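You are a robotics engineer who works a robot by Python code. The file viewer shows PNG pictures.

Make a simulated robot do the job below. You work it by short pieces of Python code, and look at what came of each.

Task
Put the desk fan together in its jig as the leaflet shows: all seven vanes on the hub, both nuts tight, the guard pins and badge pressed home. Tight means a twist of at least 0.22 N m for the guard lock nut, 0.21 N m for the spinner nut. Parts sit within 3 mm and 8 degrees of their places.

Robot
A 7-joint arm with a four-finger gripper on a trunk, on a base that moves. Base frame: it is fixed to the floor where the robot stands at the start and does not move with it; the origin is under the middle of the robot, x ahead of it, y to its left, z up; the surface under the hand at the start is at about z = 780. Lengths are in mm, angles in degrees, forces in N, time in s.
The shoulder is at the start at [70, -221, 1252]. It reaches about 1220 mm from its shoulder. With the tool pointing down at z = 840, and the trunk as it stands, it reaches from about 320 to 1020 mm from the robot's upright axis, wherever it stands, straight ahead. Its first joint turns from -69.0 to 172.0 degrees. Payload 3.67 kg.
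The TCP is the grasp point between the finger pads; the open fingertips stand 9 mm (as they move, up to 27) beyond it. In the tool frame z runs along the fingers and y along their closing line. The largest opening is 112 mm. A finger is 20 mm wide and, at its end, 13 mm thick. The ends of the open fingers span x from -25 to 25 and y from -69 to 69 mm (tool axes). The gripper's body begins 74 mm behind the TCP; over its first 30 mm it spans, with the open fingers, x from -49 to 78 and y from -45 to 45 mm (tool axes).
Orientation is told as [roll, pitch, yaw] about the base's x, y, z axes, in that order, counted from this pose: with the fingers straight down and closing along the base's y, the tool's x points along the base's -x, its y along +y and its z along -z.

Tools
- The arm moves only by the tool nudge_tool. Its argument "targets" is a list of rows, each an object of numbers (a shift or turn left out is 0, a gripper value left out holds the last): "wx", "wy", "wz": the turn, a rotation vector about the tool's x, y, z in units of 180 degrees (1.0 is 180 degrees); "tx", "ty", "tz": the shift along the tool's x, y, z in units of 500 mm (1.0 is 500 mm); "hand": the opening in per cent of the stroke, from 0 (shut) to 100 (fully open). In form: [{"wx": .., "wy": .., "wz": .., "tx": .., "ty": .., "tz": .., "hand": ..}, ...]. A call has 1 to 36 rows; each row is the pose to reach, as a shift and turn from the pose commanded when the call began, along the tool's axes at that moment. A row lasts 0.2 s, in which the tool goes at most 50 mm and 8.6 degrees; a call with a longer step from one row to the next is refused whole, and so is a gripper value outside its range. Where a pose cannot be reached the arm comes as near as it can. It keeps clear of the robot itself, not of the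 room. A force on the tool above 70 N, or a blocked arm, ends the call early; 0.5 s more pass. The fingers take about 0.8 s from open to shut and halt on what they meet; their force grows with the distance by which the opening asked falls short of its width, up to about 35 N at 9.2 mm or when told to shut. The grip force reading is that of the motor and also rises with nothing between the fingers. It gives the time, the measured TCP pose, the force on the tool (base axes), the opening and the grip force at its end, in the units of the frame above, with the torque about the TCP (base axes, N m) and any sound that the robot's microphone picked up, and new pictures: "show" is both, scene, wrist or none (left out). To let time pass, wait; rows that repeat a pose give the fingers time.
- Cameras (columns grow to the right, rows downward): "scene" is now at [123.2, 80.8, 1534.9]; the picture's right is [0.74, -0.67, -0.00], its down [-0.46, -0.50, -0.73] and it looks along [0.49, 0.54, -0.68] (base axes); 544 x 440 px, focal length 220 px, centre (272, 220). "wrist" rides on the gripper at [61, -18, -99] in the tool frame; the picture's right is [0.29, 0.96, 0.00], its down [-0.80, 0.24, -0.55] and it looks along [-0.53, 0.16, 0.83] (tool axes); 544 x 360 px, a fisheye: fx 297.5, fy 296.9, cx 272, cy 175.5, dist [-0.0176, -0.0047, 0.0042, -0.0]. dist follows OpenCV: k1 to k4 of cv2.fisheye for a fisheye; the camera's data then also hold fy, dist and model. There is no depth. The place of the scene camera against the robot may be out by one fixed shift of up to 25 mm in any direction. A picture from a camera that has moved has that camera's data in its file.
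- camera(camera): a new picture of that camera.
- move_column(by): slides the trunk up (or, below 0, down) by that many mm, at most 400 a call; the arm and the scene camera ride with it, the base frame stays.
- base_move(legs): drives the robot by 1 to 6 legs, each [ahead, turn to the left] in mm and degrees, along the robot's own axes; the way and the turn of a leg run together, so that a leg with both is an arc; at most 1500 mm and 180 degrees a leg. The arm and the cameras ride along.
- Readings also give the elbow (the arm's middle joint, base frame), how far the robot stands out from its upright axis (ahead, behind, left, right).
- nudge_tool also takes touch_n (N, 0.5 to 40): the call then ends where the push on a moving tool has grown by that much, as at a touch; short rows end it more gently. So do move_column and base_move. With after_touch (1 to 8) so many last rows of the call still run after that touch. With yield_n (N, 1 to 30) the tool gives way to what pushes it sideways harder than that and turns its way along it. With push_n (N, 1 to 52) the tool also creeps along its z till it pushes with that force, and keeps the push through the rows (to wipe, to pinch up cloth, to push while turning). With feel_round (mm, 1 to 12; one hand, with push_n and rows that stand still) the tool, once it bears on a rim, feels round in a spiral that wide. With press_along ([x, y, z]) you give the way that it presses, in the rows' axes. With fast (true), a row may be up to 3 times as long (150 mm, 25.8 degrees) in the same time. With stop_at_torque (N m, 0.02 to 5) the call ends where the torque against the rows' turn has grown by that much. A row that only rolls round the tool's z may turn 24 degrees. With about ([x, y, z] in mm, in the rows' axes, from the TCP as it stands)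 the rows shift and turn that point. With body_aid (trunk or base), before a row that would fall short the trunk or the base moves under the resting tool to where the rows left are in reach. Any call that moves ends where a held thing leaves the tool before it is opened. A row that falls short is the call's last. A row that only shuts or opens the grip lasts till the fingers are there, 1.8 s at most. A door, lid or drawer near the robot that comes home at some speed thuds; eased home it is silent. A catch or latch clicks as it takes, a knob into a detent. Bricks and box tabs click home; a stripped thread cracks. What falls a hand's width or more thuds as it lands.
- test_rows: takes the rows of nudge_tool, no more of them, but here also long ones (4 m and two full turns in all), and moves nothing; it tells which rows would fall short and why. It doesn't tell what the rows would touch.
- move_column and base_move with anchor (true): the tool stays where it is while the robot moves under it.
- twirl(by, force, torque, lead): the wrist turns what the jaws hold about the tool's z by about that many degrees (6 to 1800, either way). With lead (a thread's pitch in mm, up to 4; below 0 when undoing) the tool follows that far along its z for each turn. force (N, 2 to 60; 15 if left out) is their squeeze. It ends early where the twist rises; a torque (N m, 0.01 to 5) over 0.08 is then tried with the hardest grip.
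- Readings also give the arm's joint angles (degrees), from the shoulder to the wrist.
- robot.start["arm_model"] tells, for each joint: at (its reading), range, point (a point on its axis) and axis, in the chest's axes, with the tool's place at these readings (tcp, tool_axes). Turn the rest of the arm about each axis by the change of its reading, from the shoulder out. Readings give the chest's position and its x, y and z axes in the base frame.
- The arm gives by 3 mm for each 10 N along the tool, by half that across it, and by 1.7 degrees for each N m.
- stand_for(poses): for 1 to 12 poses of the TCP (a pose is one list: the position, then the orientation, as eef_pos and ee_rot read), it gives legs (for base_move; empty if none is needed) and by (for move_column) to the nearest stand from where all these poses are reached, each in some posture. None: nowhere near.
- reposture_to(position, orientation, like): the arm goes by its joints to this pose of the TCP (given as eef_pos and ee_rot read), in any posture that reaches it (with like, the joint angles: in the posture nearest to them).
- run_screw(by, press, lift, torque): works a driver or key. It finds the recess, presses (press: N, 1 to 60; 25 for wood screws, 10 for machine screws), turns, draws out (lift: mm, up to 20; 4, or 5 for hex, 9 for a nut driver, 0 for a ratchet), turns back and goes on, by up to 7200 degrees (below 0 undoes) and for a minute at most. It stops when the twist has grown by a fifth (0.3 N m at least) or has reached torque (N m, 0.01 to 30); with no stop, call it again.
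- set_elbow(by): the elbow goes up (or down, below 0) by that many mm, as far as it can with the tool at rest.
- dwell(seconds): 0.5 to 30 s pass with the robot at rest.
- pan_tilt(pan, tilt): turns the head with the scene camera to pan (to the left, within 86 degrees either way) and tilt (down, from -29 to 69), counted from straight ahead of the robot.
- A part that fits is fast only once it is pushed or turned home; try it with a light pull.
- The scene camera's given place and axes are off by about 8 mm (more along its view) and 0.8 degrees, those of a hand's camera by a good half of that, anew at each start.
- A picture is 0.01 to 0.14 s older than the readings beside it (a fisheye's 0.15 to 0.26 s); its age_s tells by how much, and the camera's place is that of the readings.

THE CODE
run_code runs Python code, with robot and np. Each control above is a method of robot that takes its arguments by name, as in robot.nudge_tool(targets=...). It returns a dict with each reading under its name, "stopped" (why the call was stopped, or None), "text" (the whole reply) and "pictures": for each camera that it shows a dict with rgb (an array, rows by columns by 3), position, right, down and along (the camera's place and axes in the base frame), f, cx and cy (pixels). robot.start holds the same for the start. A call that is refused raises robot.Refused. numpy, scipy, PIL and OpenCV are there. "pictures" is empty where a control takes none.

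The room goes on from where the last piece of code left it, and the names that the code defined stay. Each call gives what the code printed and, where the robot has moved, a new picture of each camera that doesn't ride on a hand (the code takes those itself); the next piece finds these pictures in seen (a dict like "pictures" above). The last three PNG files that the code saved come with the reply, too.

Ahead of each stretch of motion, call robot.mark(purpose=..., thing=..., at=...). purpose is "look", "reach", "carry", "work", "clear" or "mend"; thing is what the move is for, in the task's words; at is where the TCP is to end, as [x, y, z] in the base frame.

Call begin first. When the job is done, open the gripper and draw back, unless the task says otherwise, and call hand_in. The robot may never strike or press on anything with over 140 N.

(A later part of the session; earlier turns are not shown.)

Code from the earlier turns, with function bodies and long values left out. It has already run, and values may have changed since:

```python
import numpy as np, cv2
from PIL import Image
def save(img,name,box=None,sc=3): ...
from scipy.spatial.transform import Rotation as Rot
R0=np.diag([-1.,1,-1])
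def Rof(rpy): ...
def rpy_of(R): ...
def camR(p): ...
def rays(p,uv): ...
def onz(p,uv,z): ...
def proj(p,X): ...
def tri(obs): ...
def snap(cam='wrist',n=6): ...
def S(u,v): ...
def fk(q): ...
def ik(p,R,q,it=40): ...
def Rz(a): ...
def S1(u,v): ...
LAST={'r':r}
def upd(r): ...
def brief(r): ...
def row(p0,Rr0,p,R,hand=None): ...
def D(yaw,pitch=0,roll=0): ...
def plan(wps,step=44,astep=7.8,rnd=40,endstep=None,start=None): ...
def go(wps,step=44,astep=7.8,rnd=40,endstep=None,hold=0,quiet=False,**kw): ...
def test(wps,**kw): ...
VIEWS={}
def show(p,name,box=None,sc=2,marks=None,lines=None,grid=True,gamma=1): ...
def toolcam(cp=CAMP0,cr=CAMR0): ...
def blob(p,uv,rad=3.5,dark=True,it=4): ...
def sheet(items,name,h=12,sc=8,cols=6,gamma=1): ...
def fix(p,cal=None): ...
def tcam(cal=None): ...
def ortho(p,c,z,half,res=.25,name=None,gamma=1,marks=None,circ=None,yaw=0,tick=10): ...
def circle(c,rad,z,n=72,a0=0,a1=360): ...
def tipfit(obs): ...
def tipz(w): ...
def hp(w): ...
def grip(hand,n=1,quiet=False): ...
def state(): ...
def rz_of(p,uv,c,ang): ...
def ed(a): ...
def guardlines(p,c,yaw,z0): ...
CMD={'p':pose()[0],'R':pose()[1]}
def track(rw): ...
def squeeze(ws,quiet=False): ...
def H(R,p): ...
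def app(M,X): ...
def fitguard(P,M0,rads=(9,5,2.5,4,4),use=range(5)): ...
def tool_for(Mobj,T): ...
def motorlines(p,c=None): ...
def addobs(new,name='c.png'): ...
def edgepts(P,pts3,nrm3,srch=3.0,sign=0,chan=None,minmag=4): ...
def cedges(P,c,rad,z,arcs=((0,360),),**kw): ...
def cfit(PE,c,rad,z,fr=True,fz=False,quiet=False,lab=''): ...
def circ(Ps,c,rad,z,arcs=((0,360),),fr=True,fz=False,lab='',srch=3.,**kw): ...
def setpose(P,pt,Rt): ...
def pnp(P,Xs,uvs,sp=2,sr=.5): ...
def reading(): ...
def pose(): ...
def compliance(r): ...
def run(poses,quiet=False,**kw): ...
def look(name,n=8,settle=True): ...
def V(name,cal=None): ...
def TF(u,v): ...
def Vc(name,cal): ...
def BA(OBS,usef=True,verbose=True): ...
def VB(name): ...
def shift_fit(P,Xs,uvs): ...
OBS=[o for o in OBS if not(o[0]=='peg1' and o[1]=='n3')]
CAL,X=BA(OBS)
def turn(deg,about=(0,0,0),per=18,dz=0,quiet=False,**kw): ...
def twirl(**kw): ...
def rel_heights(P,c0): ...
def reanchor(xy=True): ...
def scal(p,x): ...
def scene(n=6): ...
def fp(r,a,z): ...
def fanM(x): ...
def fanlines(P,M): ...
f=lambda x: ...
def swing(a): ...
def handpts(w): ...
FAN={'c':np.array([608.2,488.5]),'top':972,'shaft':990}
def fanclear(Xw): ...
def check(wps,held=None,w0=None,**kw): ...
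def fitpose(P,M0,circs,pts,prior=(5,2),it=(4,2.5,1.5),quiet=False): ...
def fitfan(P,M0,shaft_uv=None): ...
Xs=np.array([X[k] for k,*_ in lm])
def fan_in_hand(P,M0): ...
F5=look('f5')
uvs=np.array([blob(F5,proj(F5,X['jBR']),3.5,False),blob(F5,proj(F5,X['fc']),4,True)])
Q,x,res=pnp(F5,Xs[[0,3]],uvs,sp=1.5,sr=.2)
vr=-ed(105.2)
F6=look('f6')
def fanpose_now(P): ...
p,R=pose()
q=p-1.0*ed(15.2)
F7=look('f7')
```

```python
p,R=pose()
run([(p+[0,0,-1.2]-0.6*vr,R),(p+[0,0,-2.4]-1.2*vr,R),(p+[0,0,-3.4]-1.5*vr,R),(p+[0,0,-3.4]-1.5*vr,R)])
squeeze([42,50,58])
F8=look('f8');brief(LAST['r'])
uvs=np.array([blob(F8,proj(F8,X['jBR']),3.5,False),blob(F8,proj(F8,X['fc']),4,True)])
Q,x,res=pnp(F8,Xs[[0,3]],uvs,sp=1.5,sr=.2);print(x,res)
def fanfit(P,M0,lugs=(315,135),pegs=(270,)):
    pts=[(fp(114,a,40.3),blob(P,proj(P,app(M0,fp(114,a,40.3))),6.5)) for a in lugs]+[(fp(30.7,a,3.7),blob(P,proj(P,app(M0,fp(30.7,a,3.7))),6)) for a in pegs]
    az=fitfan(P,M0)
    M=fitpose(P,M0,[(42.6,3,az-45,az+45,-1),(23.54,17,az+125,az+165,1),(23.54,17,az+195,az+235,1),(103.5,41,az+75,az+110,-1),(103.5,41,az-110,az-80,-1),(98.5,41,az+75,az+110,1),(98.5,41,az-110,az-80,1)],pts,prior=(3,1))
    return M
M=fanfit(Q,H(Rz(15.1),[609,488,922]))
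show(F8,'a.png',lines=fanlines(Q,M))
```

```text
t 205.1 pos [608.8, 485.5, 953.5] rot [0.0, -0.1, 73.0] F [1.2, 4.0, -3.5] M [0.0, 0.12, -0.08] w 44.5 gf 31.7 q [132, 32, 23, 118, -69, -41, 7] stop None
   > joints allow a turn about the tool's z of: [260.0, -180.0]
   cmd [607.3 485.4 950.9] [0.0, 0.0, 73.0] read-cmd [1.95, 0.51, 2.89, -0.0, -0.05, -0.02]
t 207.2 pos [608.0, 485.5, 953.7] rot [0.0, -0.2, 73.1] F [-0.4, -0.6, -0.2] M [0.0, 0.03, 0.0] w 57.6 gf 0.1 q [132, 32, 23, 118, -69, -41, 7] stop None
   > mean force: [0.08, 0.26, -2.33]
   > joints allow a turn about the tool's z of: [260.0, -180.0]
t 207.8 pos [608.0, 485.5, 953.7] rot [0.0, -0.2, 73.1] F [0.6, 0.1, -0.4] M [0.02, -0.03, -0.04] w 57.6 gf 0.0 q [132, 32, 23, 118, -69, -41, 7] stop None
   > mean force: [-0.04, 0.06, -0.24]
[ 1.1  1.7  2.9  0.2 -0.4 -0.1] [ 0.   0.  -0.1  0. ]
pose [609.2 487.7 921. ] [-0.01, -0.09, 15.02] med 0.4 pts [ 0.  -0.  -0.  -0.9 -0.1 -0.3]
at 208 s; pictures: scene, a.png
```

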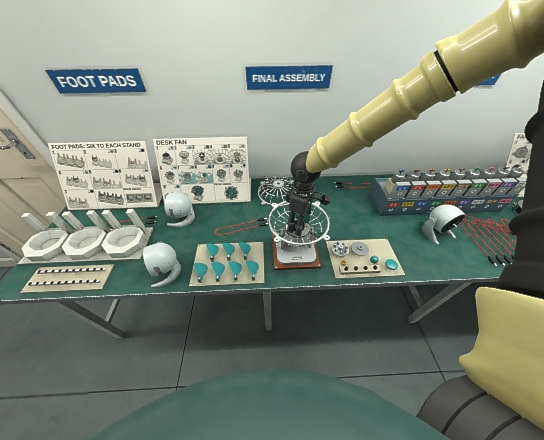

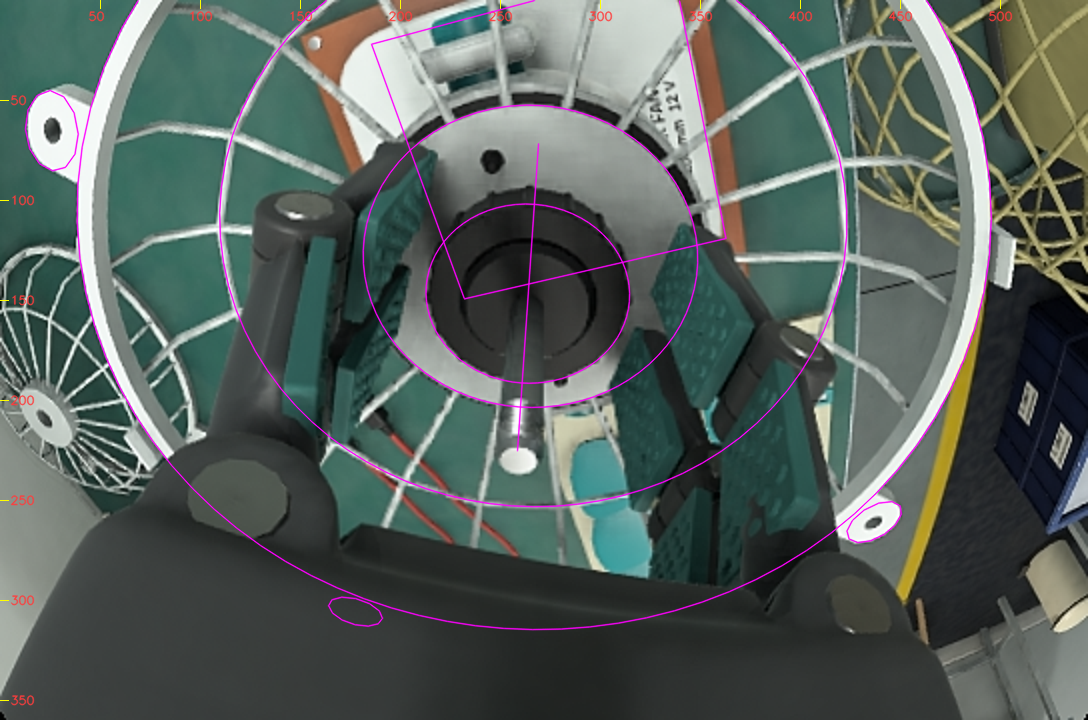

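```python
CMD['p'],CMD['R']=Q['tcp'].copy(),D(73.0);VIEWS['f8']['cmd']=pose()
def polar(P,M,z,r0=18,r1=34,a0=0,a1=360,res=.1,da=.25):
    A,Rr=np.meshgrid(np.radians(np.arange(a0,a1,da)),np.arange(r1,r0,-res))
    Xo=np.stack([Rr*np.cos(A),Rr*np.sin(A),z+0*A],-1).reshape(-1,3);uv=proj(P,app(M,Xo)).reshape(A.shape+(2,)).astype(np.float32)
    im=cv2.remap((255*(P['rgb']/255.)**.5).astype(np.uint8),uv[...,0],uv[...,1],cv2.INTER_CUBIC)
    for a in range(int(a0//10+1)*10,int(a1),10):
        x=int((a-a0)/da);cv2.line(im,(x,0),(x,10),(255,0,0),1);cv2.putText(im,str(a),(x-10,22),0,.38,(255,0,0),1,cv2.LINE_AA)
    return im
ims=[]
for nm,c in [('n7',(607.3,486.6)),('f2',(609.3,532.3)),('f8',(609.2,487.7))]:
    P=V(nm);M0=H(Rz(15.1 if nm!='f2' else 12.2),[c[0],c[1],921.3 if nm!='f2' else 929.7]);az=fitfan(P,M0)
    pts=[(fp(30.7,270,3.7),blob(P,proj(P,app(M0,fp(30.7,270,3.7))),6))]
    Mx=fitpose(P,M0,[(42.6,3,az-45,az+45,-1),(23.54,17,az+125,az+165,1),(23.54,17,az+195,az+235,1),(103.5,41,az+75,az+100,-1),(103.5,41,az-100,az-80,-1)],pts,prior=(2,.3))
    ims.append(polar(P,Mx,3.5,a0=150,a1=300,da=.125))
Image.fromarray(np.vstack(ims)).save('a.png')
```

```text
pose [607.3 486.5 921.2] [0.27, 0.98, 15.12] med 0.24 pts [-0.3 -0.3]
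pose [609.3 532.2 929.7] [0.03, 0.04, 12.28] med 0.22 pts [ 0.  -0.1]
pose [609.  487.6 920.7] [0.01, 0.22, 15.11] med 0.24 pts [-0.  -0.3]
at 208 s; pictures: a.png
```

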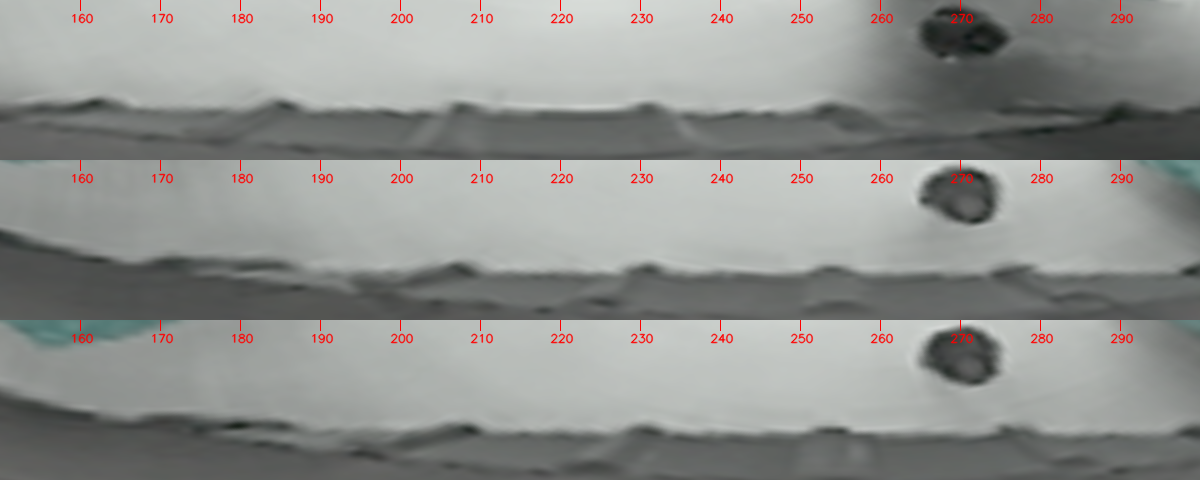

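```python
AXIS=np.array([609.1,487.7,0]);FAN.update(c=AXIS[:2].copy(),top=972,shaft=991)
HUB=np.array([641.0,310.6,0])
ims=[]
for z in (795,810):
    ims.append(np.hstack([ortho(P,HUB,z,42,.28,None,yaw=15,tick=10,gamma=1.3) for P in (VB('n1'),VB('j1'),V('n6'),VB('w0'))]))
Image.fromarray(np.vstack(ims)).save('a.png')
show(VB('n1'),'b.png',(155,205,265,285),10,gamma=1.2)
show(V('n6'),'c.png',(50,15,130,100),10,gamma=1.2)
```

```text
at 208 s; pictures: a.png, b.png, c.png
```

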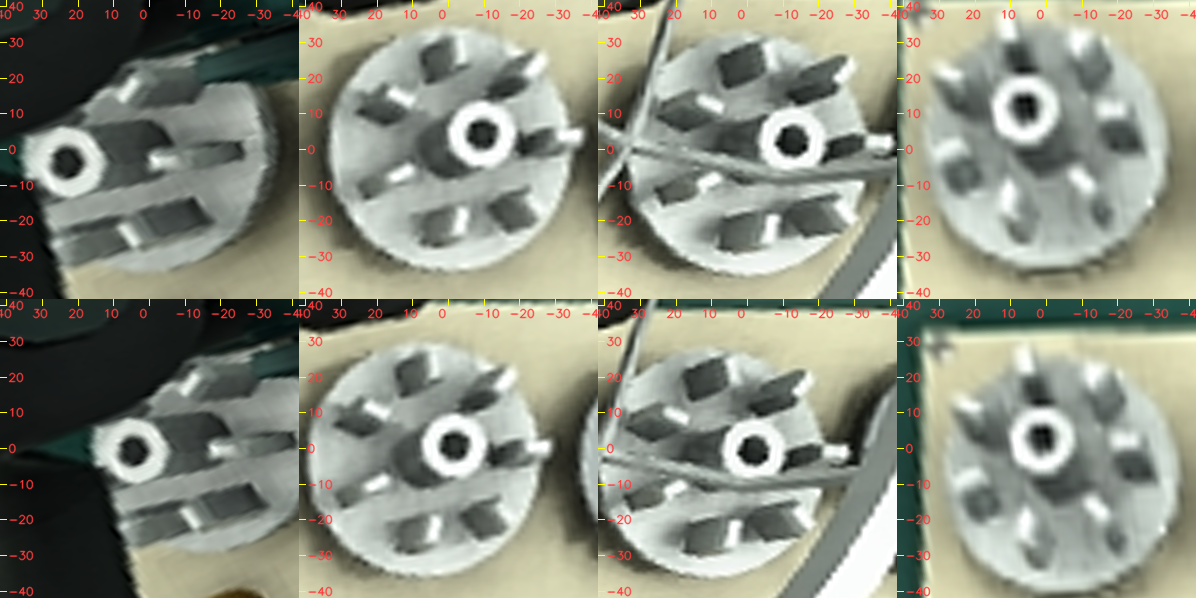

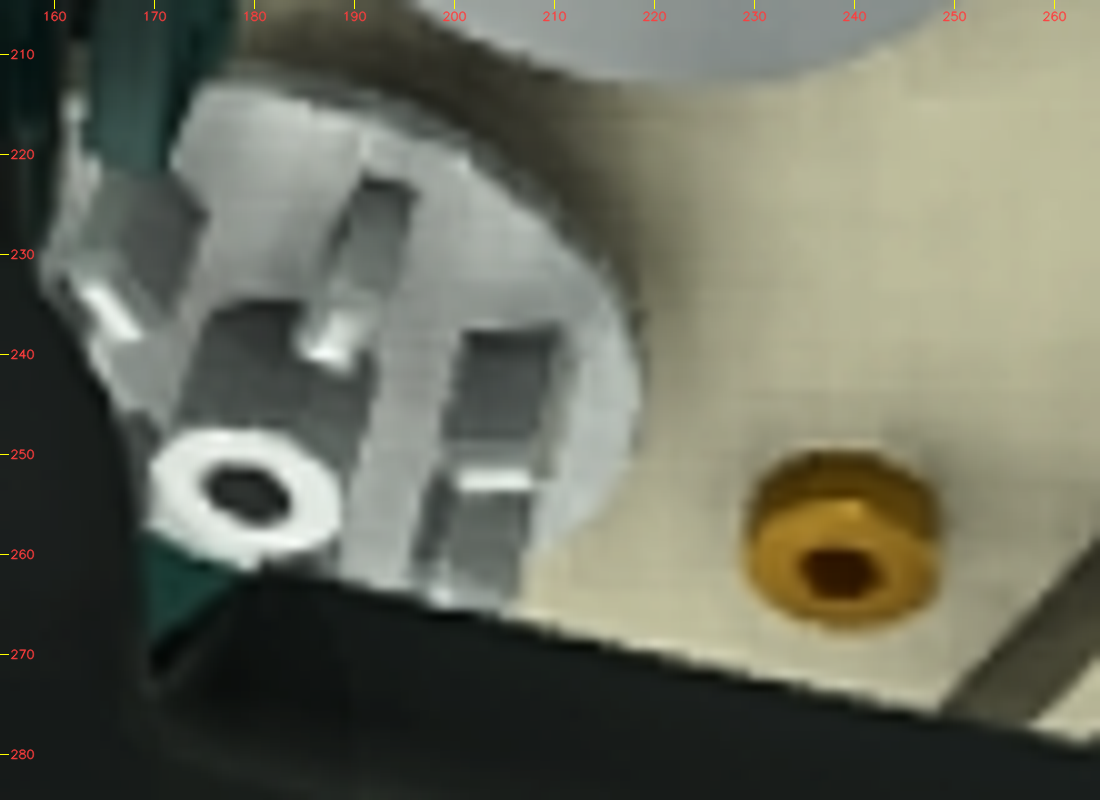

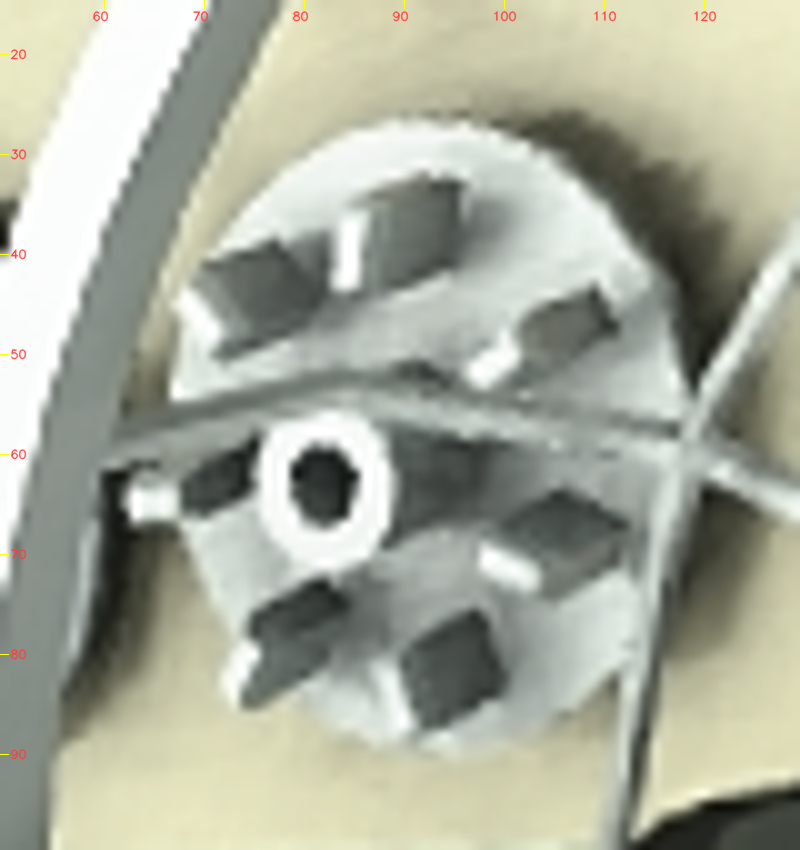

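```python
def toTF(Xw): return (np.atleast_2d(Xw)-[640,225,0])@Rz(15)
# pins from the views so far
B1=fix(VIEWS['b2']);B3=fix(VIEWS['b3'])
pinobs={0:[('b2',(289.3,60)),('b3',(286.8,48.3)),('n3',(441,141))],1:[('b2',(227,44.3)),('b3',(239.8,34.7)),('n1',(286,269))],2:[('b2',(166.5,32.3)),('b3',(197.5,24)),('n1',(309.5,247)),('n3',(487.3,131.5))],3:[('b2',(113,25)),('b3',(160.5,17)),('n3',(507.7,127.5))]}
for k,o in pinobs.items():
    x,e=tri([(fix(VIEWS[v]),uv) for v,uv in o]);print(k,x,toTF(x),e)
def cyl(Pn,c,r,top): return np.hypot(np.maximum(0,np.hypot(Pn[:,0]-c[0],Pn[:,1]-c[1])-r),np.maximum(0,Pn[:,2]-top))
def box(Pn,u0,u1,v0,v1,top): return np.sqrt(np.maximum(0,np.maximum(u0-Pn[:,0],Pn[:,0]-u1))**2+np.maximum(0,np.maximum(v0-Pn[:,1],Pn[:,1]-v1))**2+np.maximum(0,Pn[:,2]-top)**2)
def fingerpts(w,st=2.5):
    tz=tipz(w);P=[]
    for s in(-1,1):
        for x in list(np.arange(5,25.1,st))+list(-np.arange(5,25.1,st)):
            for z in np.arange(tz,tz-45,-st):
                for y in np.linspace(0,13,5): 
                    if z==tz or y in(0,13) or abs(x) in(5,25): P.append((x,s*(w/2+y),z))
    return np.array(P)
FP28=fingerpts(28);FP20=fingerpts(20.5)
res=[]
for yaw in range(-60,241,15):
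  for tilt in (20,25,30,35,40,45):
    for sgn in(1,-1):
      for dx in (4,6,8):
        Rr=Rz(yaw)@Rot.from_euler('y',-sgn*tilt,degrees=True).as_matrix()@R0
        cx=25*np.sign(Rr[2,0]*-1); corner=Rr@np.array([cx,0,27.]); hd=Rz(yaw)@np.array([-np.sign(cx),0,0])
        p=np.array([-36.5,84,785.5])+hd*dx-corner
        cl=[]
        for FPx in(FP28,FP20):
            Pn=FPx@Rr.T+p
            cl.append(min(box(Pn,-84,-60,-45,108,800).min(),min(cyl(Pn,(-70,v),7.5,816).min() for v in(88,51)),cyl(Pn,(23.1,82.4),33.5,795).min(),cyl(Pn,(23.1,82.4),28,813).min(),cyl(Pn,(23,2.5),34,796).min()))
        contact=792.6-(785.5+dx*np.tan(np.radians(tilt)))
        res.append((round(min(cl),1),yaw,sgn*tilt,dx,round(contact,1)))
res=[r_ for r_ in res if r_[4]>=3.5];res.sort(reverse=True);print(res[:25])
```

```text
0 [548.6 290.6 812.2] [[-71.3  87.  812.2]] [array([0.4, 0.7]), array([-0.9, -0.7]), array([-0.3,  0. ])]
1 [558.4 256.2 810.5] [[-70.7  51.3 810.5]] [array([0.4, 0.7]), array([-0.1, -0.2]), array([ 0.4, -0.1])]
2 [567.5 221.3 811. ] [[-71.   15.2 811. ]] [array([-0.1,  0.2]), array([-0.6, -0.4]), array([0.1, 0.3]), array([-0.4, -0.3])]
3 [577.  187.5 812.1] [[-70.6 -19.9 812.1]] [array([-0.7,  0.9]), array([-1. , -0.3]), array([-0.9,  0.1])]
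[(np.float64(0.2), 180, -40, 4, np.float64(3.7)), (np.float64(0.2), 0, 40, 4, np.float64(3.7)), (np.float64(0.1), 165, -40, 4, np.float64(3.7)), (np.float64(0.1), -15, 40, 4, np.float64(3.7)), (np.float64(0.0), 240, 40, 4, np.float64(3.7)), (np.float64(0.0), 240, 35, 4, np.float64(4.3)), (np.float64(0.0), 240, 30, 6, np.float64(3.6)), (np.float64(0.0), 240, 30, 4, np.float64(4.8)), (np.float64(0.0), 240, 25, 6, np.float64(4.3)), (np.float64(0.0), 240, 25, 4, np.float64(5.2)), (np.float64(0.0), 240, 20, 8, np.float64(4.2)), (np.float64(0.0), 240, 20, 6, np.float64(4.9)), (np.float64(0.0), 240, 20, 4, np.float64(5.6)), (np.float64(0.0), 240, -20, 8, np.float64(4.2)), (np.float64(0.0), 240, -20, 6, np.float64(4.9)), (np.float64(0.0), 240, -20, 4, np.float64(5.6)), (np.float64(0.0), 240, -25, 6, np.float64(4.3)), (np.float64(0.0), 240, -25, 4, np.float64(5.2)), (np.float64(0.0), 240, -30, 6, np.float64(3.6)), (np.float64(0.0), 240, -30, 4, np.float64(4.8)), (np.float64(0.0), 240, -35, 4, np.float64(4.3)), (np.float64(0.0), 240, -40, 4, np.float64(3.7)), (np.float64(0.0), 225, 40, 4, np.float64(3.7)), (np.float64(0.0), 225, 35, 4, np.float64(4.3)), (np.float64(0.0), 225, 30, 6, np.float64(3.6))]
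at 208 s; pictures: none, as the robot has not moved
```

```python
def trayclear(Pn):
    posts=min(cyl(Pn,np.array([23.1,82.4])+rr*ed(a)[:2],2.8,812).min() for a in (115.7,167.1,218.6,270) for rr in(20,22.5,25))
    return np.array([box(Pn,-84,-60,-45,108,800).min(),min(cyl(Pn,(-70.8,v),7,811.5).min() for v in(87,51.3)),cyl(Pn,(23.1,82.4),33.5,795).min(),posts,cyl(Pn,(23,2.5),34,796).min()])
FP27=fingerpts(27);res=[]
for yaw in list(range(-60,61,10)):
  for tilt in (20,25,30,35,40):
    for sgn in(1,-1):
      for dx in (4,5,6):
        Rr=Rz(yaw)@Rot.from_euler('y',-sgn*tilt,degrees=True).as_matrix()@R0
        cx=25*np.sign(Rr[2,0]*-1); corner=Rr@np.array([cx,0,27.]); hd=Rz(yaw)@np.array([-np.sign(cx),0,0])
        p=np.array([-36.5,84,785.5])-hd*dx-corner
        cl=np.minimum(trayclear(FP27@Rr.T+p),trayclear(FP20@Rr.T+p))
        contact=792.6-(785.5+dx*np.tan(np.radians(tilt)))
        res.append((round(float(cl.min()),1),yaw,sgn*tilt,dx,round(float(contact),1),cl.round(1).tolist()))
res=[r_ for r_ in res if r_[4]>=3.5];res.sort(reverse=True)
for r_ in res[:20]:print(r_)
```

```text
(1.1, 0, 40, 4, 3.7, [11.8, 8.4, 8.4, 1.1, 30.5])
(0.0, 60, 40, 4, 3.7, [0.0, 0.0, 0.0, 0.0, 38.6])
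(0.0, 60, 35, 5, 3.6, [0.0, 0.0, 0.0, 0.0, 40.2])
(0.0, 60, 35, 4, 4.3, [0.0, 0.0, 0.0, 0.0, 39.8])
(0.0, 60, 30, 6, 3.6, [0.0, 0.2, 0.0, 0.0, 41.7])
(0.0, 60, 30, 5, 4.2, [0.0, 0.1, 0.0, 0.0, 41.3])
(0.0, 60, 30, 4, 4.8, [0.0, 0.0, 0.0, 0.0, 40.8])
(0.0, 60, 25, 6, 4.3, [0.4, 2.5, 0.0, 0.0, 42.8])
(0.0, 60, 25, 5, 4.8, [0.0, 1.8, 0.0, 0.0, 42.3])
(0.0, 60, 25, 4, 5.2, [0.0, 1.3, 0.0, 0.0, 41.9])
(0.0, 60, 20, 6, 4.9, [1.0, 4.9, 0.0, 0.0, 43.8])
(0.0, 60, 20, 5, 5.3, [0.5, 4.1, 0.0, 0.0, 43.3])
(0.0, 60, 20, 4, 5.6, [0.0, 3.2, 0.0, 0.0, 42.8])
(0.0, 60, -20, 6, 4.9, [0.0, 0.0, 6.7, 13.9, 31.8])
(0.0, 60, -20, 5, 5.3, [0.0, 0.0, 6.0, 12.9, 31.9])
(0.0, 60, -20, 4, 5.6, [0.0, 0.0, 5.3, 12.0, 31.9])
(0.0, 60, -25, 6, 4.3, [0.0, 0.0, 5.8, 11.0, 32.2])
(0.0, 60, -25, 5, 4.8, [0.0, 0.0, 5.1, 10.1, 32.2])
(0.0, 60, -25, 4, 5.2, [0.0, 0.0, 4.4, 9.2, 32.3])
(0.0, 60, -30, 6, 3.6, [0.0, 0.0, 4.9, 7.9, 32.7])
at 208 s; pictures: none, as the robot has not moved
```

```python
res=[]
for yaw in list(range(-40,41,10)):
  for tilt in (25,30,35,40,45):
    for sgn in(1,-1):
      for dx in (4,5,6):
        Rr=Rz(yaw)@Rot.from_euler('y',-sgn*tilt,degrees=True).as_matrix()@R0
        cx=25*np.sign(Rr[2,0]*-1); corner=Rr@np.array([cx,0,27.]); hd=Rz(yaw)@np.array([-np.sign(cx),0,0])
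        p=np.array([-36.5,84,785.5])+hd*dx-corner
        cl=np.minimum(trayclear(FP27@Rr.T+p),trayclear(FP20@Rr.T+p))
        contact=792.6-(785.5+dx*np.tan(np.radians(tilt)))
        res.append((round(float(cl.min()),1),yaw,sgn*tilt,dx,round(float(contact),1),cl.round(1).tolist()))
res=[r_ for r_ in res if r_[4]>=2.5];res.sort(reverse=True)
for r_ in res[:22]:print(r_)
```

```text
(4.5, 0, -45, 4, 3.1, [9.2, 5.4, 9.6, 4.5, 32.3])
(3.2, 0, 35, 6, 2.9, [6.0, 4.3, 11.2, 3.2, 31.9])
(3.1, -10, -40, 5, 2.9, [5.1, 3.2, 9.6, 3.1, 33.0])
(3.0, 0, 40, 4, 3.7, [5.7, 3.0, 12.7, 5.6, 33.7])
(2.6, 0, 35, 5, 3.6, [6.8, 4.9, 10.7, 2.6, 31.6])
(2.6, 0, -40, 5, 2.9, [7.3, 2.6, 10.8, 6.4, 33.7])
(2.6, -10, -40, 4, 3.7, [4.9, 2.6, 10.4, 3.8, 33.7])
(2.4, -10, 40, 4, 3.7, [2.4, 3.7, 11.8, 2.5, 32.4])
(2.3, 10, -45, 4, 3.1, [7.1, 3.1, 8.2, 2.3, 34.6])
(2.3, 0, 40, 5, 2.9, [4.9, 2.3, 13.3, 6.1, 34.1])
(2.2, 0, 35, 4, 4.3, [7.7, 5.6, 10.1, 2.2, 31.2])
(2.1, 0, -40, 4, 3.7, [6.6, 2.1, 11.5, 6.9, 34.2])
(1.5, -10, 40, 5, 2.9, [1.5, 3.0, 12.3, 3.0, 32.9])
(1.1, 10, 35, 6, 2.9, [2.6, 1.8, 10.0, 1.1, 34.9])
(1.0, -10, -35, 6, 2.9, [2.9, 1.0, 10.6, 5.6, 34.8])
(0.9, -10, 45, 4, 3.1, [0.9, 1.3, 14.4, 6.3, 35.7])
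(0.8, 20, -45, 4, 3.1, [5.0, 1.8, 6.0, 0.8, 37.3])
(0.8, 10, 40, 4, 3.7, [2.4, 0.8, 11.5, 4.0, 35.8])
(0.8, 10, 35, 5, 3.6, [3.3, 2.8, 9.4, 0.8, 34.6])
(0.8, 10, 35, 4, 4.3, [4.1, 3.5, 8.9, 0.8, 34.4])
(0.7, 10, -40, 5, 2.9, [5.1, 0.7, 9.2, 5.1, 35.3])
(0.7, 0, 45, 4, 3.1, [3.7, 0.7, 15.3, 8.7, 36.1])
at 208 s; pictures: none, as the robot has not moved
```

```python
_go=go
def go(wps,minrim=15,held=None,nocheck=False,**kw):
    if not nocheck:
        m=check(wps,held=held,**{k:v for k,v in kw.items() if k in('step','astep','rnd','endstep')})
        assert m[0]>=minrim,'path too near the guard'
    return _go(wps,**kw)
BR=np.array([583.0,296.7,0]);TILT=37
def tiltR(yaw,t): return Rz(yaw)@Rot.from_euler('y',-t,degrees=True).as_matrix()@R0
RB=tiltR(15,TILT);CORN=np.array([24.8,0,26.9])
def tcp_for_corner(c,R): return np.array(c)-R@CORN
pg=tcp_for_corner(BR-4.5*ed(15)+[0,0,785.5],RB);print(pg,rpy_of(RB),RB[:,2])
p,R=pose()
wps=[(p+[0,0,85],D(68),hp(56)),((590,380,1050),tiltR(40,12),hp(28)),(pg+[-5,-12,200],tiltR(20,28),hp(28)),(pg+[0,0,90],RB,hp(28)),(pg+[0,0,36],RB,hp(28))]
test(wps,rnd=25);check(wps,rnd=25)
```

```text
[582.1 296.5 821.9] [ -0. -37.  15.] [ 0.6  0.2 -0.8]
15 rows; every row is in reach
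15 rows; clearance rim/stand/shaft [27.9 10.6  8.3] at end [ 27.9  54.5 147.9] lowest 820.8
at 208 s; pictures: scene
```

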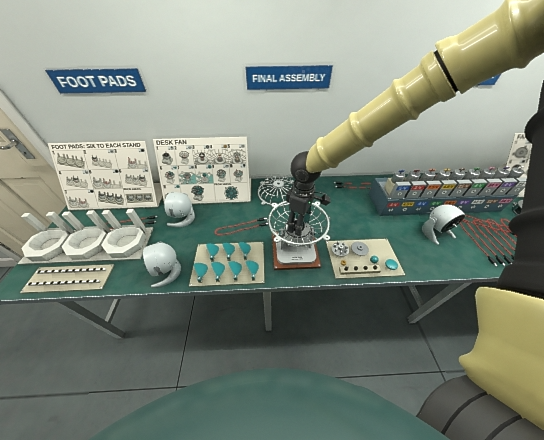

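```python
wps[0]=(p+[0,0,98],D(68),hp(56));wps[1]=((590,380,1055),tiltR(40,12),hp(28))
robot.mark(purpose='reach',thing='brass spacer',at=(pg+[0,0,36]).tolist())
go(wps,rnd=25,endstep=8)
K1=look('k1')
PINS=[np.r_[TF(-70.8,v)[:2],811.5] for v in(87,51.3,15.3,-20.3)]
show(K1,'a.png',marks=[proj(K1,x) for x in PINS+[X['hub'],X['disc'],X['brass'],X['tFL'],X['tBR'],X['jFR'],X['jBR']]])
```

```text
16 rows; clearance rim/stand/shaft [27.9 10.7 10.6] at end [ 27.9  54.5 147.9] lowest 820.8
t 211.6 pos [580.5, 292.2, 856.2] rot [-0.1, -36.9, 14.8] F [0.9, 0.0, 0.5] M [-0.01, 0.0, 0.0] w 27.8 gf 0.1 q [129, 69, 10, 138, -162, -54, 107] stop None
   > joints allow a turn about the tool's z of: [80.0, -280.0]
   cmd [582.1 296.5 857.9] [0.0, -37.0, 15.0] read-cmd [-0.9, -3.85, -0.68, -0.12, 0.04, -0.18]
at 212 s; pictures: scene, a.png
```

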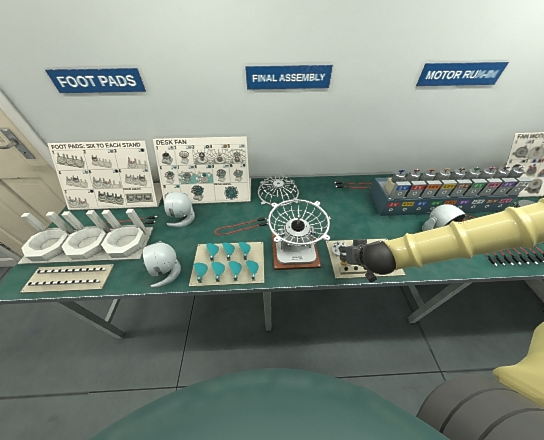

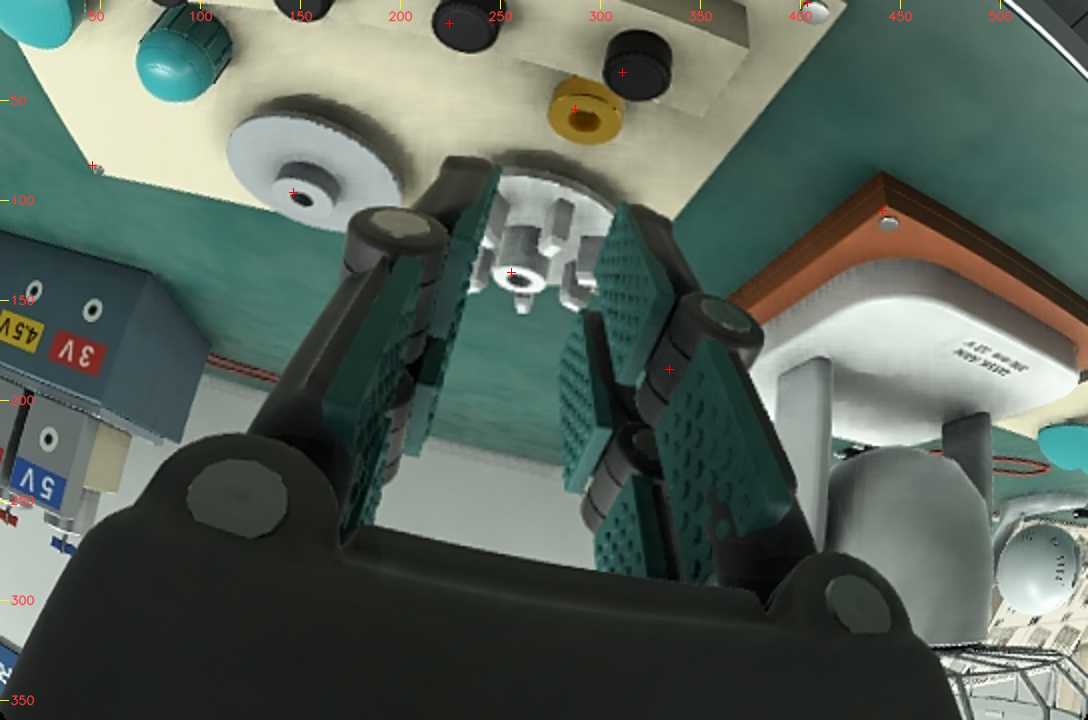

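```python
VIEWS['k1'].pop('cmd');K1=fix(VIEWS['k1'])
addobs([('brass','k1',292.3,60,9,1),('hub','k1',259.3,138.8,6,1),('disc','k1',151,99.3,6,1),('jFR','k1',444.3,111.7,0,0),('tBR','k1',48.7,85,0,0),('tFL','k1',408.3,7,0,0),
 ('brass','b2',266.5,103,7,1),('disc','b2',134.5,160.5,7,1),('tFL','b2',345.5,43,0,0),('tBR','b2',29,161.5,0,0)])
for k in('b2','b3'): VIEWS[k].pop('cmd',None)
CAL,X=BA(OBS)
K1=VB('k1');print(K1['tcp'],rpy_of(K1['Rt']))
bt=circ(K1,X['brass'],10.5,792.6,arcs=((-70,100),),sign=1,chan=(0,0,1),lab='spacer top',fr=True)
show(K1,'a.png',(240,10,350,90),9,lines=[proj(K1,circle(X['brass'],10.5,792.6)),proj(K1,circle(X['brass'],10.5,784))])
```

```text
cal [1.59, 2.5, -4.87, 0.2, 0.17, -0.2] sd [0.42, 0.28, 0.69, 0.08, 0.11, 0.07] g [24.8  5.2 56.5  9. ] rms 0.16 0.17
brass [583.4 296.5 793. ] [('b2', [0.5, -0.7])]
disc [662.  233.5 803.9] []
fL [847.8 680.2 786.5] []
fR [894.7 524.1 784.8] []
fc [949.  625.2 838.1] []
gA [805.  189.  821.1] []
gB [766.  346.2 821.5] []
gC [922.6 384.5 823. ] []
gp1 [871.4 257.1 784.2] []
gp2 [856.7 317.  784.2] []
hub [641.1 310.4 814. ] []
jBR [708.5 430.8 794. ] []
jFL [507.6 546.4 794. ] []
jFR [551.  387.8 793.5] [('n3', [-0.0, 0.5])]
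peg1 [615.6 458.5 923. ] []
shaft [608.  488.3 989.1] []
tBR [738.5 121.3 786. ] []
tFL [520.9 318.8 786.4] []
tFR [585.9  79.3 785.4] []
vBR [609.5 627.3 785.2] []
vFL [376.6 831.5 786.7] []
vFR [444.2 583.1 786.4] []
{'b2': [-1.1, 0.7, -0.8, -0.1, -0.1, 0.1], 'g1': [-0.2, -0.3, 0.0, -0.0, 0.0, 0.1], 'g10': [0.0, -0.1, 0.2, 0.1, 0.0, -0.2], 'g2': [-0.3, -0.1, 0.2, 0.1, -0.1, 0.1], 'g6': [0.8, -0.1, 0.1, -0.0, -0.0, 0.1], 'g7': [-0.0, 0.1, -0.0, 0.0, 0.0, -0.0], 'g8': [0.3, -0.8, 0.2, -0.1, -0.1, 0.1], 'g9': [-0.3, 0.2, 0.2, 0.1, 0.1, -0.1], 'j1': [-0.8, -0.6, 1.0, 0.0, -0.1, 0.1], 'k1': [0.1, -0.0, -1.6, -0.1, 0.1, -0.0], 'l1': [-0.2, -0.0, -0.3, 0.1, 0.1, -0.1], 'l2': [0.3, -0.0, 0.3, -0.1, -0.1, 0.1], 'n1': [0.1, -0.4, 0.3, -0.1, 0.0, -0.1], 'n2': [0.3, 1.1, 0.2, 0.1, -0.0, 0.0], 'n3': [-0.1, 0.0, -0.6, -0.1, 0.1, -0.0], 'w0': [0.5, 0.1, -1.5, -0.2, -0.1, 0.0], 'w1': [0.2, -0.0, 0.2, -0.2, -0.2, 0.1]}
[582.  293.1 856.8] [ -0.2 -36.9  15. ]
spacer top c [583.48, 296.56] r 9.85 z 792.60 n 43 med 0.07
at 212 s; pictures: c.png, a.png
```

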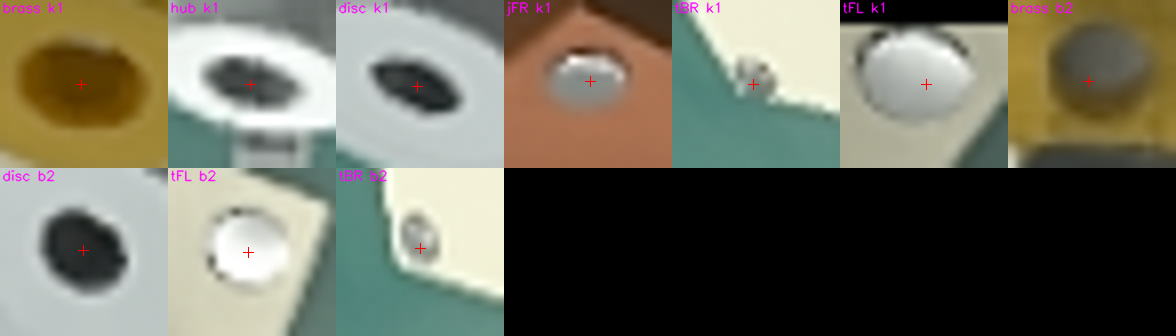

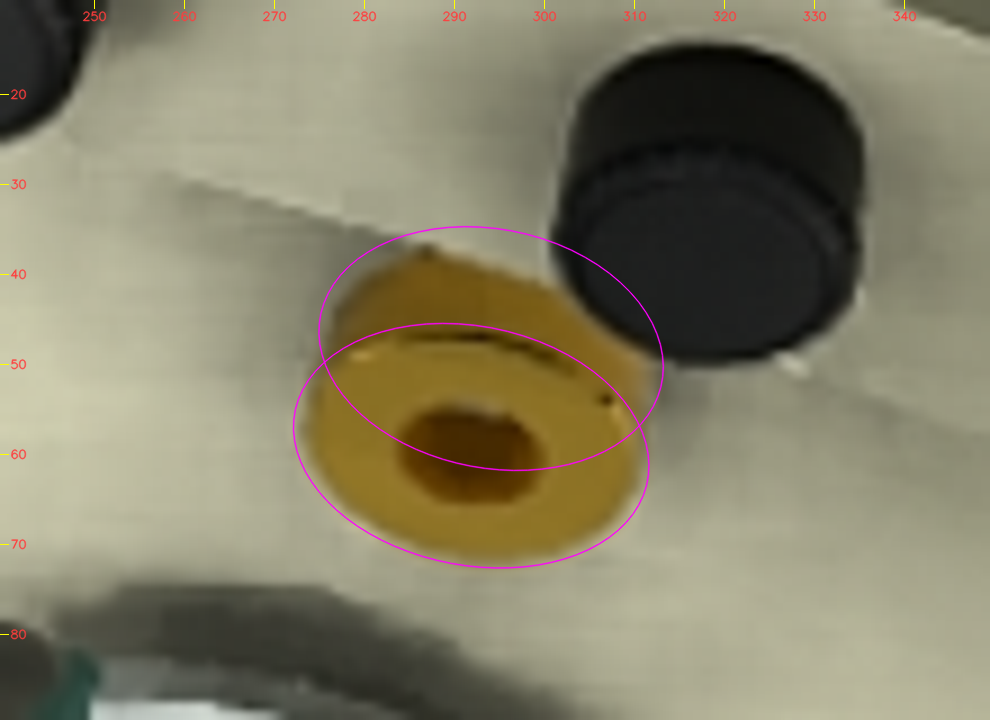

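```python
CMD['p']=K1['tcp'].copy()
BR=np.array([583.4,296.5,0])
pg=tcp_for_corner(BR-4.5*ed(15)+[0,0,786.3],RB);print(pg)
wps=[(pg+[0,0,26],RB),(pg,RB)]
test(wps,step=8,rnd=4)
robot.mark(purpose='reach',thing='brass spacer',at=pg.tolist())
go(wps,step=8,rnd=4,endstep=2.5,touch_n=5)
K2=look('k2');brief(LAST['r'])
show(K2,'a.png',marks=[proj(K2,x) for x in PINS+[X['hub'],X['disc'],X['brass'],X['tFL'],X['tBR'],X['jFR']]])
show(K2,'b.png',(210,30,370,170),7,gamma=.8)
```

```text
[582.5 296.3 822.7]
7 rows; every row is in reach
7 rows; clearance rim/stand/shaft [ 28.  53. 148.] at end [ 31.2  53.  148. ] lowest 785.6
t 214.5 pos [581.1, 298.5, 823.1] rot [0.0, -36.9, 15.0] F [0.2, 0.2, 0.3] M [0.0, -0.04, -0.01] w 27.8 gf 0.1 q [106, 76, 32, 136, -164, -58, 99] stop stopped in row 7: the force on the tool changed by as much as was asked; the commanded pose now lies on the row's line, as far along as the tool got
   > joints allow a turn about the tool's z of: [80.0, -270.0]
   > stopped in row 7: the force on the tool changed by as much as was asked; the commanded pose now lies on the row's line, as far along as the tool got
   cmd [582.5 296.3 823.3] [-0.0, -37.0, 15.0] read-cmd [-0.89, 2.18, 0.02, -0.04, 0.07, -0.08]
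t 215.0 pos [580.2, 297.0, 822.7] rot [0.0, -36.9, 14.9] F [0.4, 1.3, 2.0] M [0.05, 0.01, 0.01] w 27.8 gf 0.0 q [106, 76, 32, 136, -164, -58, 99] stop None
   > mean force: [0.51, 0.34, 1.54]
at 215 s; pictures: scene, a.png, b.png
```

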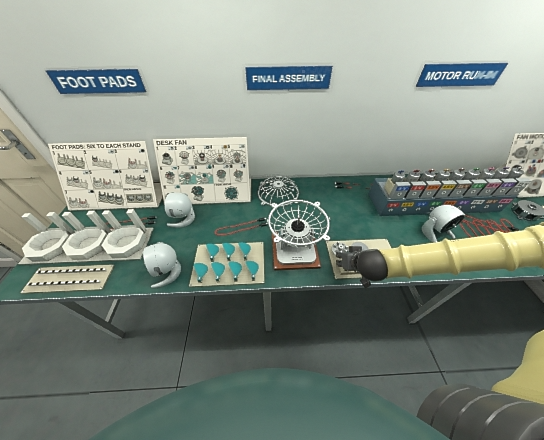

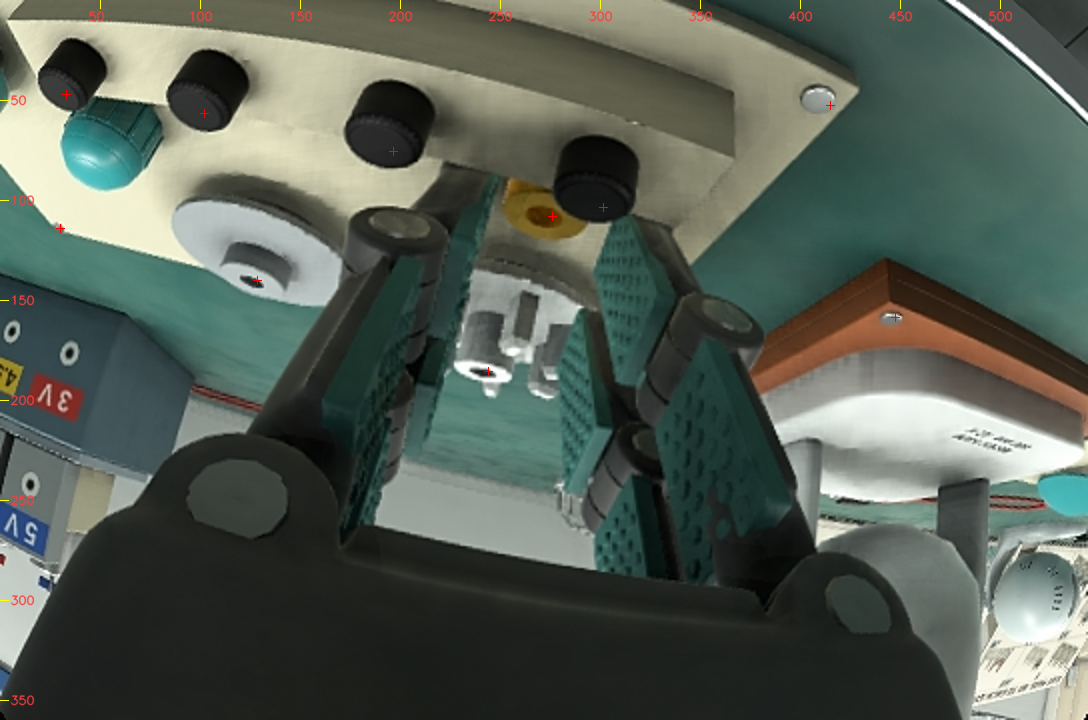

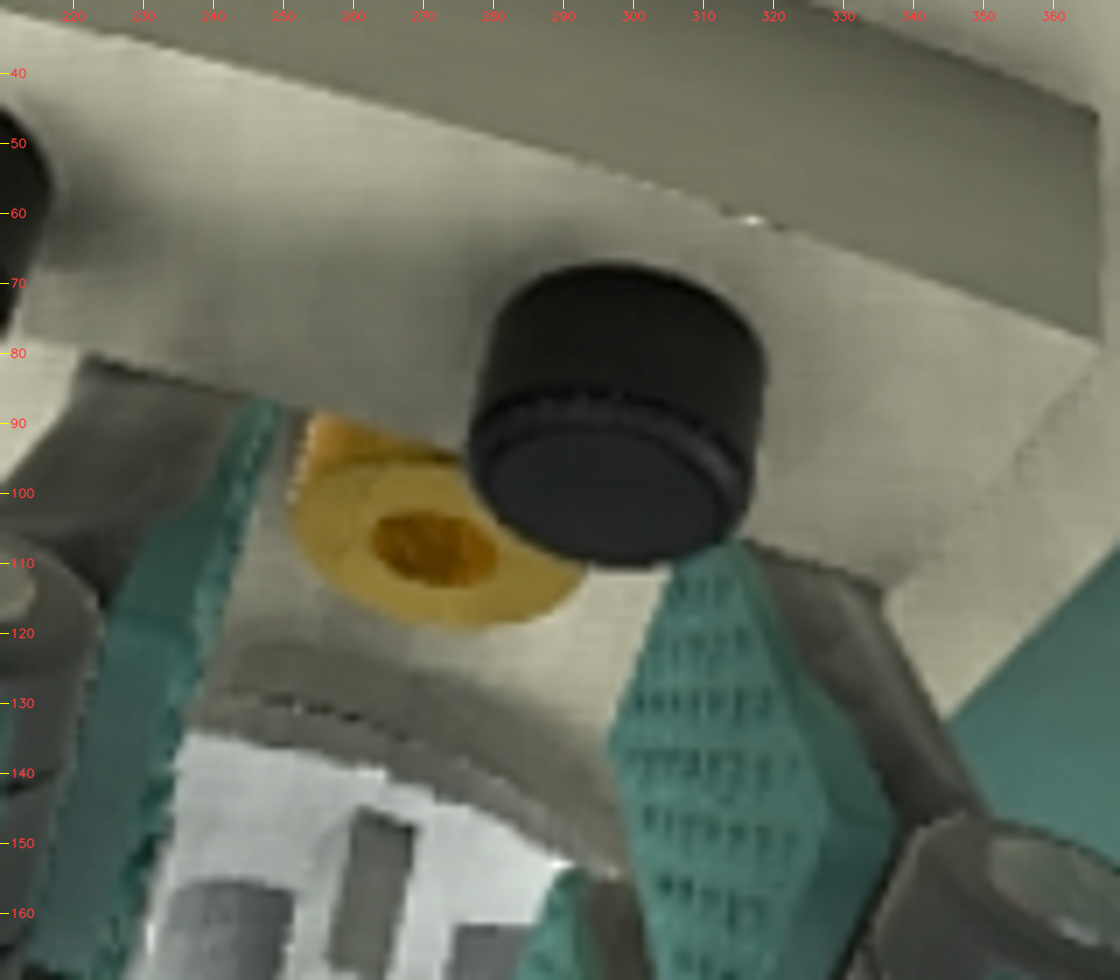

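```python
ks=['brass','hub','disc','jFR','tFL'];uvs=np.array([(271.5,108),blob(K2,(241.5,186),6),blob(K2,(126.3,140.3),6),(445.5,159),(409,50.5)])
Q,x,res=pnp(K2,np.array([X[k] for k in ks]),uvs,sp=2,sr=.25);print(x,res)
cor=Q['tcp']+Q['Rt']@CORN;print('corner',cor,'spacer-corner (u,v,z)',Rz(15).T@(onz(Q,uvs[0],793)-cor))
d=Rz(15).T@(onz(Q,uvs[0],793)-cor)
CMD['p']=Q['tcp']-[0,0,0.4]
p,R=pose();q=p+Rz(15)@np.array([d[0]-5.0,d[1],1.2]);print(q-p)
robot.mark(purpose='reach',thing='brass spacer',at=q.tolist())
run([(q,R),(q,R,hp(23)),(q,R,hp(19)),(q,R,hp(16)),(q,R,hp(16))])
robot.mark(purpose='carry',thing='brass spacer',at=(q+[0,0,45]).tolist())
go([(q+[0,0,45],R)],step=14,endstep=8)
K3=look('k3');brief(LAST['r'])
show(K3,'b.png',(210,30,370,170),7,gamma=.8)
```

```text
[-0.6  2.1 -0.7 -0.4  0.2 -0.4] [-0.4 -0.  -0.1  0.   0.2  0.  -0.1 -0.1  0.5  0. ]
corner [578.3 297.2 786.2] spacer-corner (u,v,z) [ 4.7 -1.9  6.8]
[ 0.2 -1.9  1.2]
t 216.3 pos [580.8, 296.1, 824.0] rot [0.0, -36.8, 14.9] F [-0.1, 0.2, 0.3] M [-0.01, -0.01, 0.0] w 18.8 gf 8.9 q [107, 77, 32, 136, -163, -57, 98] stop None
   > mean force: [0.08, -0.01, -0.03]
   > joints allow a turn about the tool's z of: [80.0, -270.0]
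   cmd [582.1 296.5 823.4] [-0.0, -37.0, 15.0] read-cmd [-0.49, -0.96, 0.64, -0.03, 0.18, -0.11]
5 rows; clearance rim/stand/shaft [ 27.9  52.9 147.9] at end [ 27.9  58.7 147.9] lowest 787.9
t 217.6 pos [580.9, 295.8, 868.8] rot [0.0, -36.8, 14.9] F [-0.4, -0.6, -0.2] M [0.04, 0.03, -0.05] w 18.8 gf 8.4 q [113, 81, 32, 139, -156, -59, 91] stop None
   > joints allow a turn about the tool's z of: [80.0, -280.0]
   cmd [582.1 296.5 868.4] [-0.0, -37.0, 15.0] read-cmd [-0.55, -1.23, 1.36, 0.03, 0.17, -0.09]
t 218.1 pos [580.9, 295.9, 868.3] rot [0.0, -36.8, 14.9] F [0.0, 0.1, -0.6] M [-0.01, -0.03, 0.03] w 18.8 gf 9.0 q [113, 81, 32, 139, -156, -59, 91] stop None
   > mean force: [0.16, 0.01, -0.26]
at 218 s; pictures: scene, b.png
```

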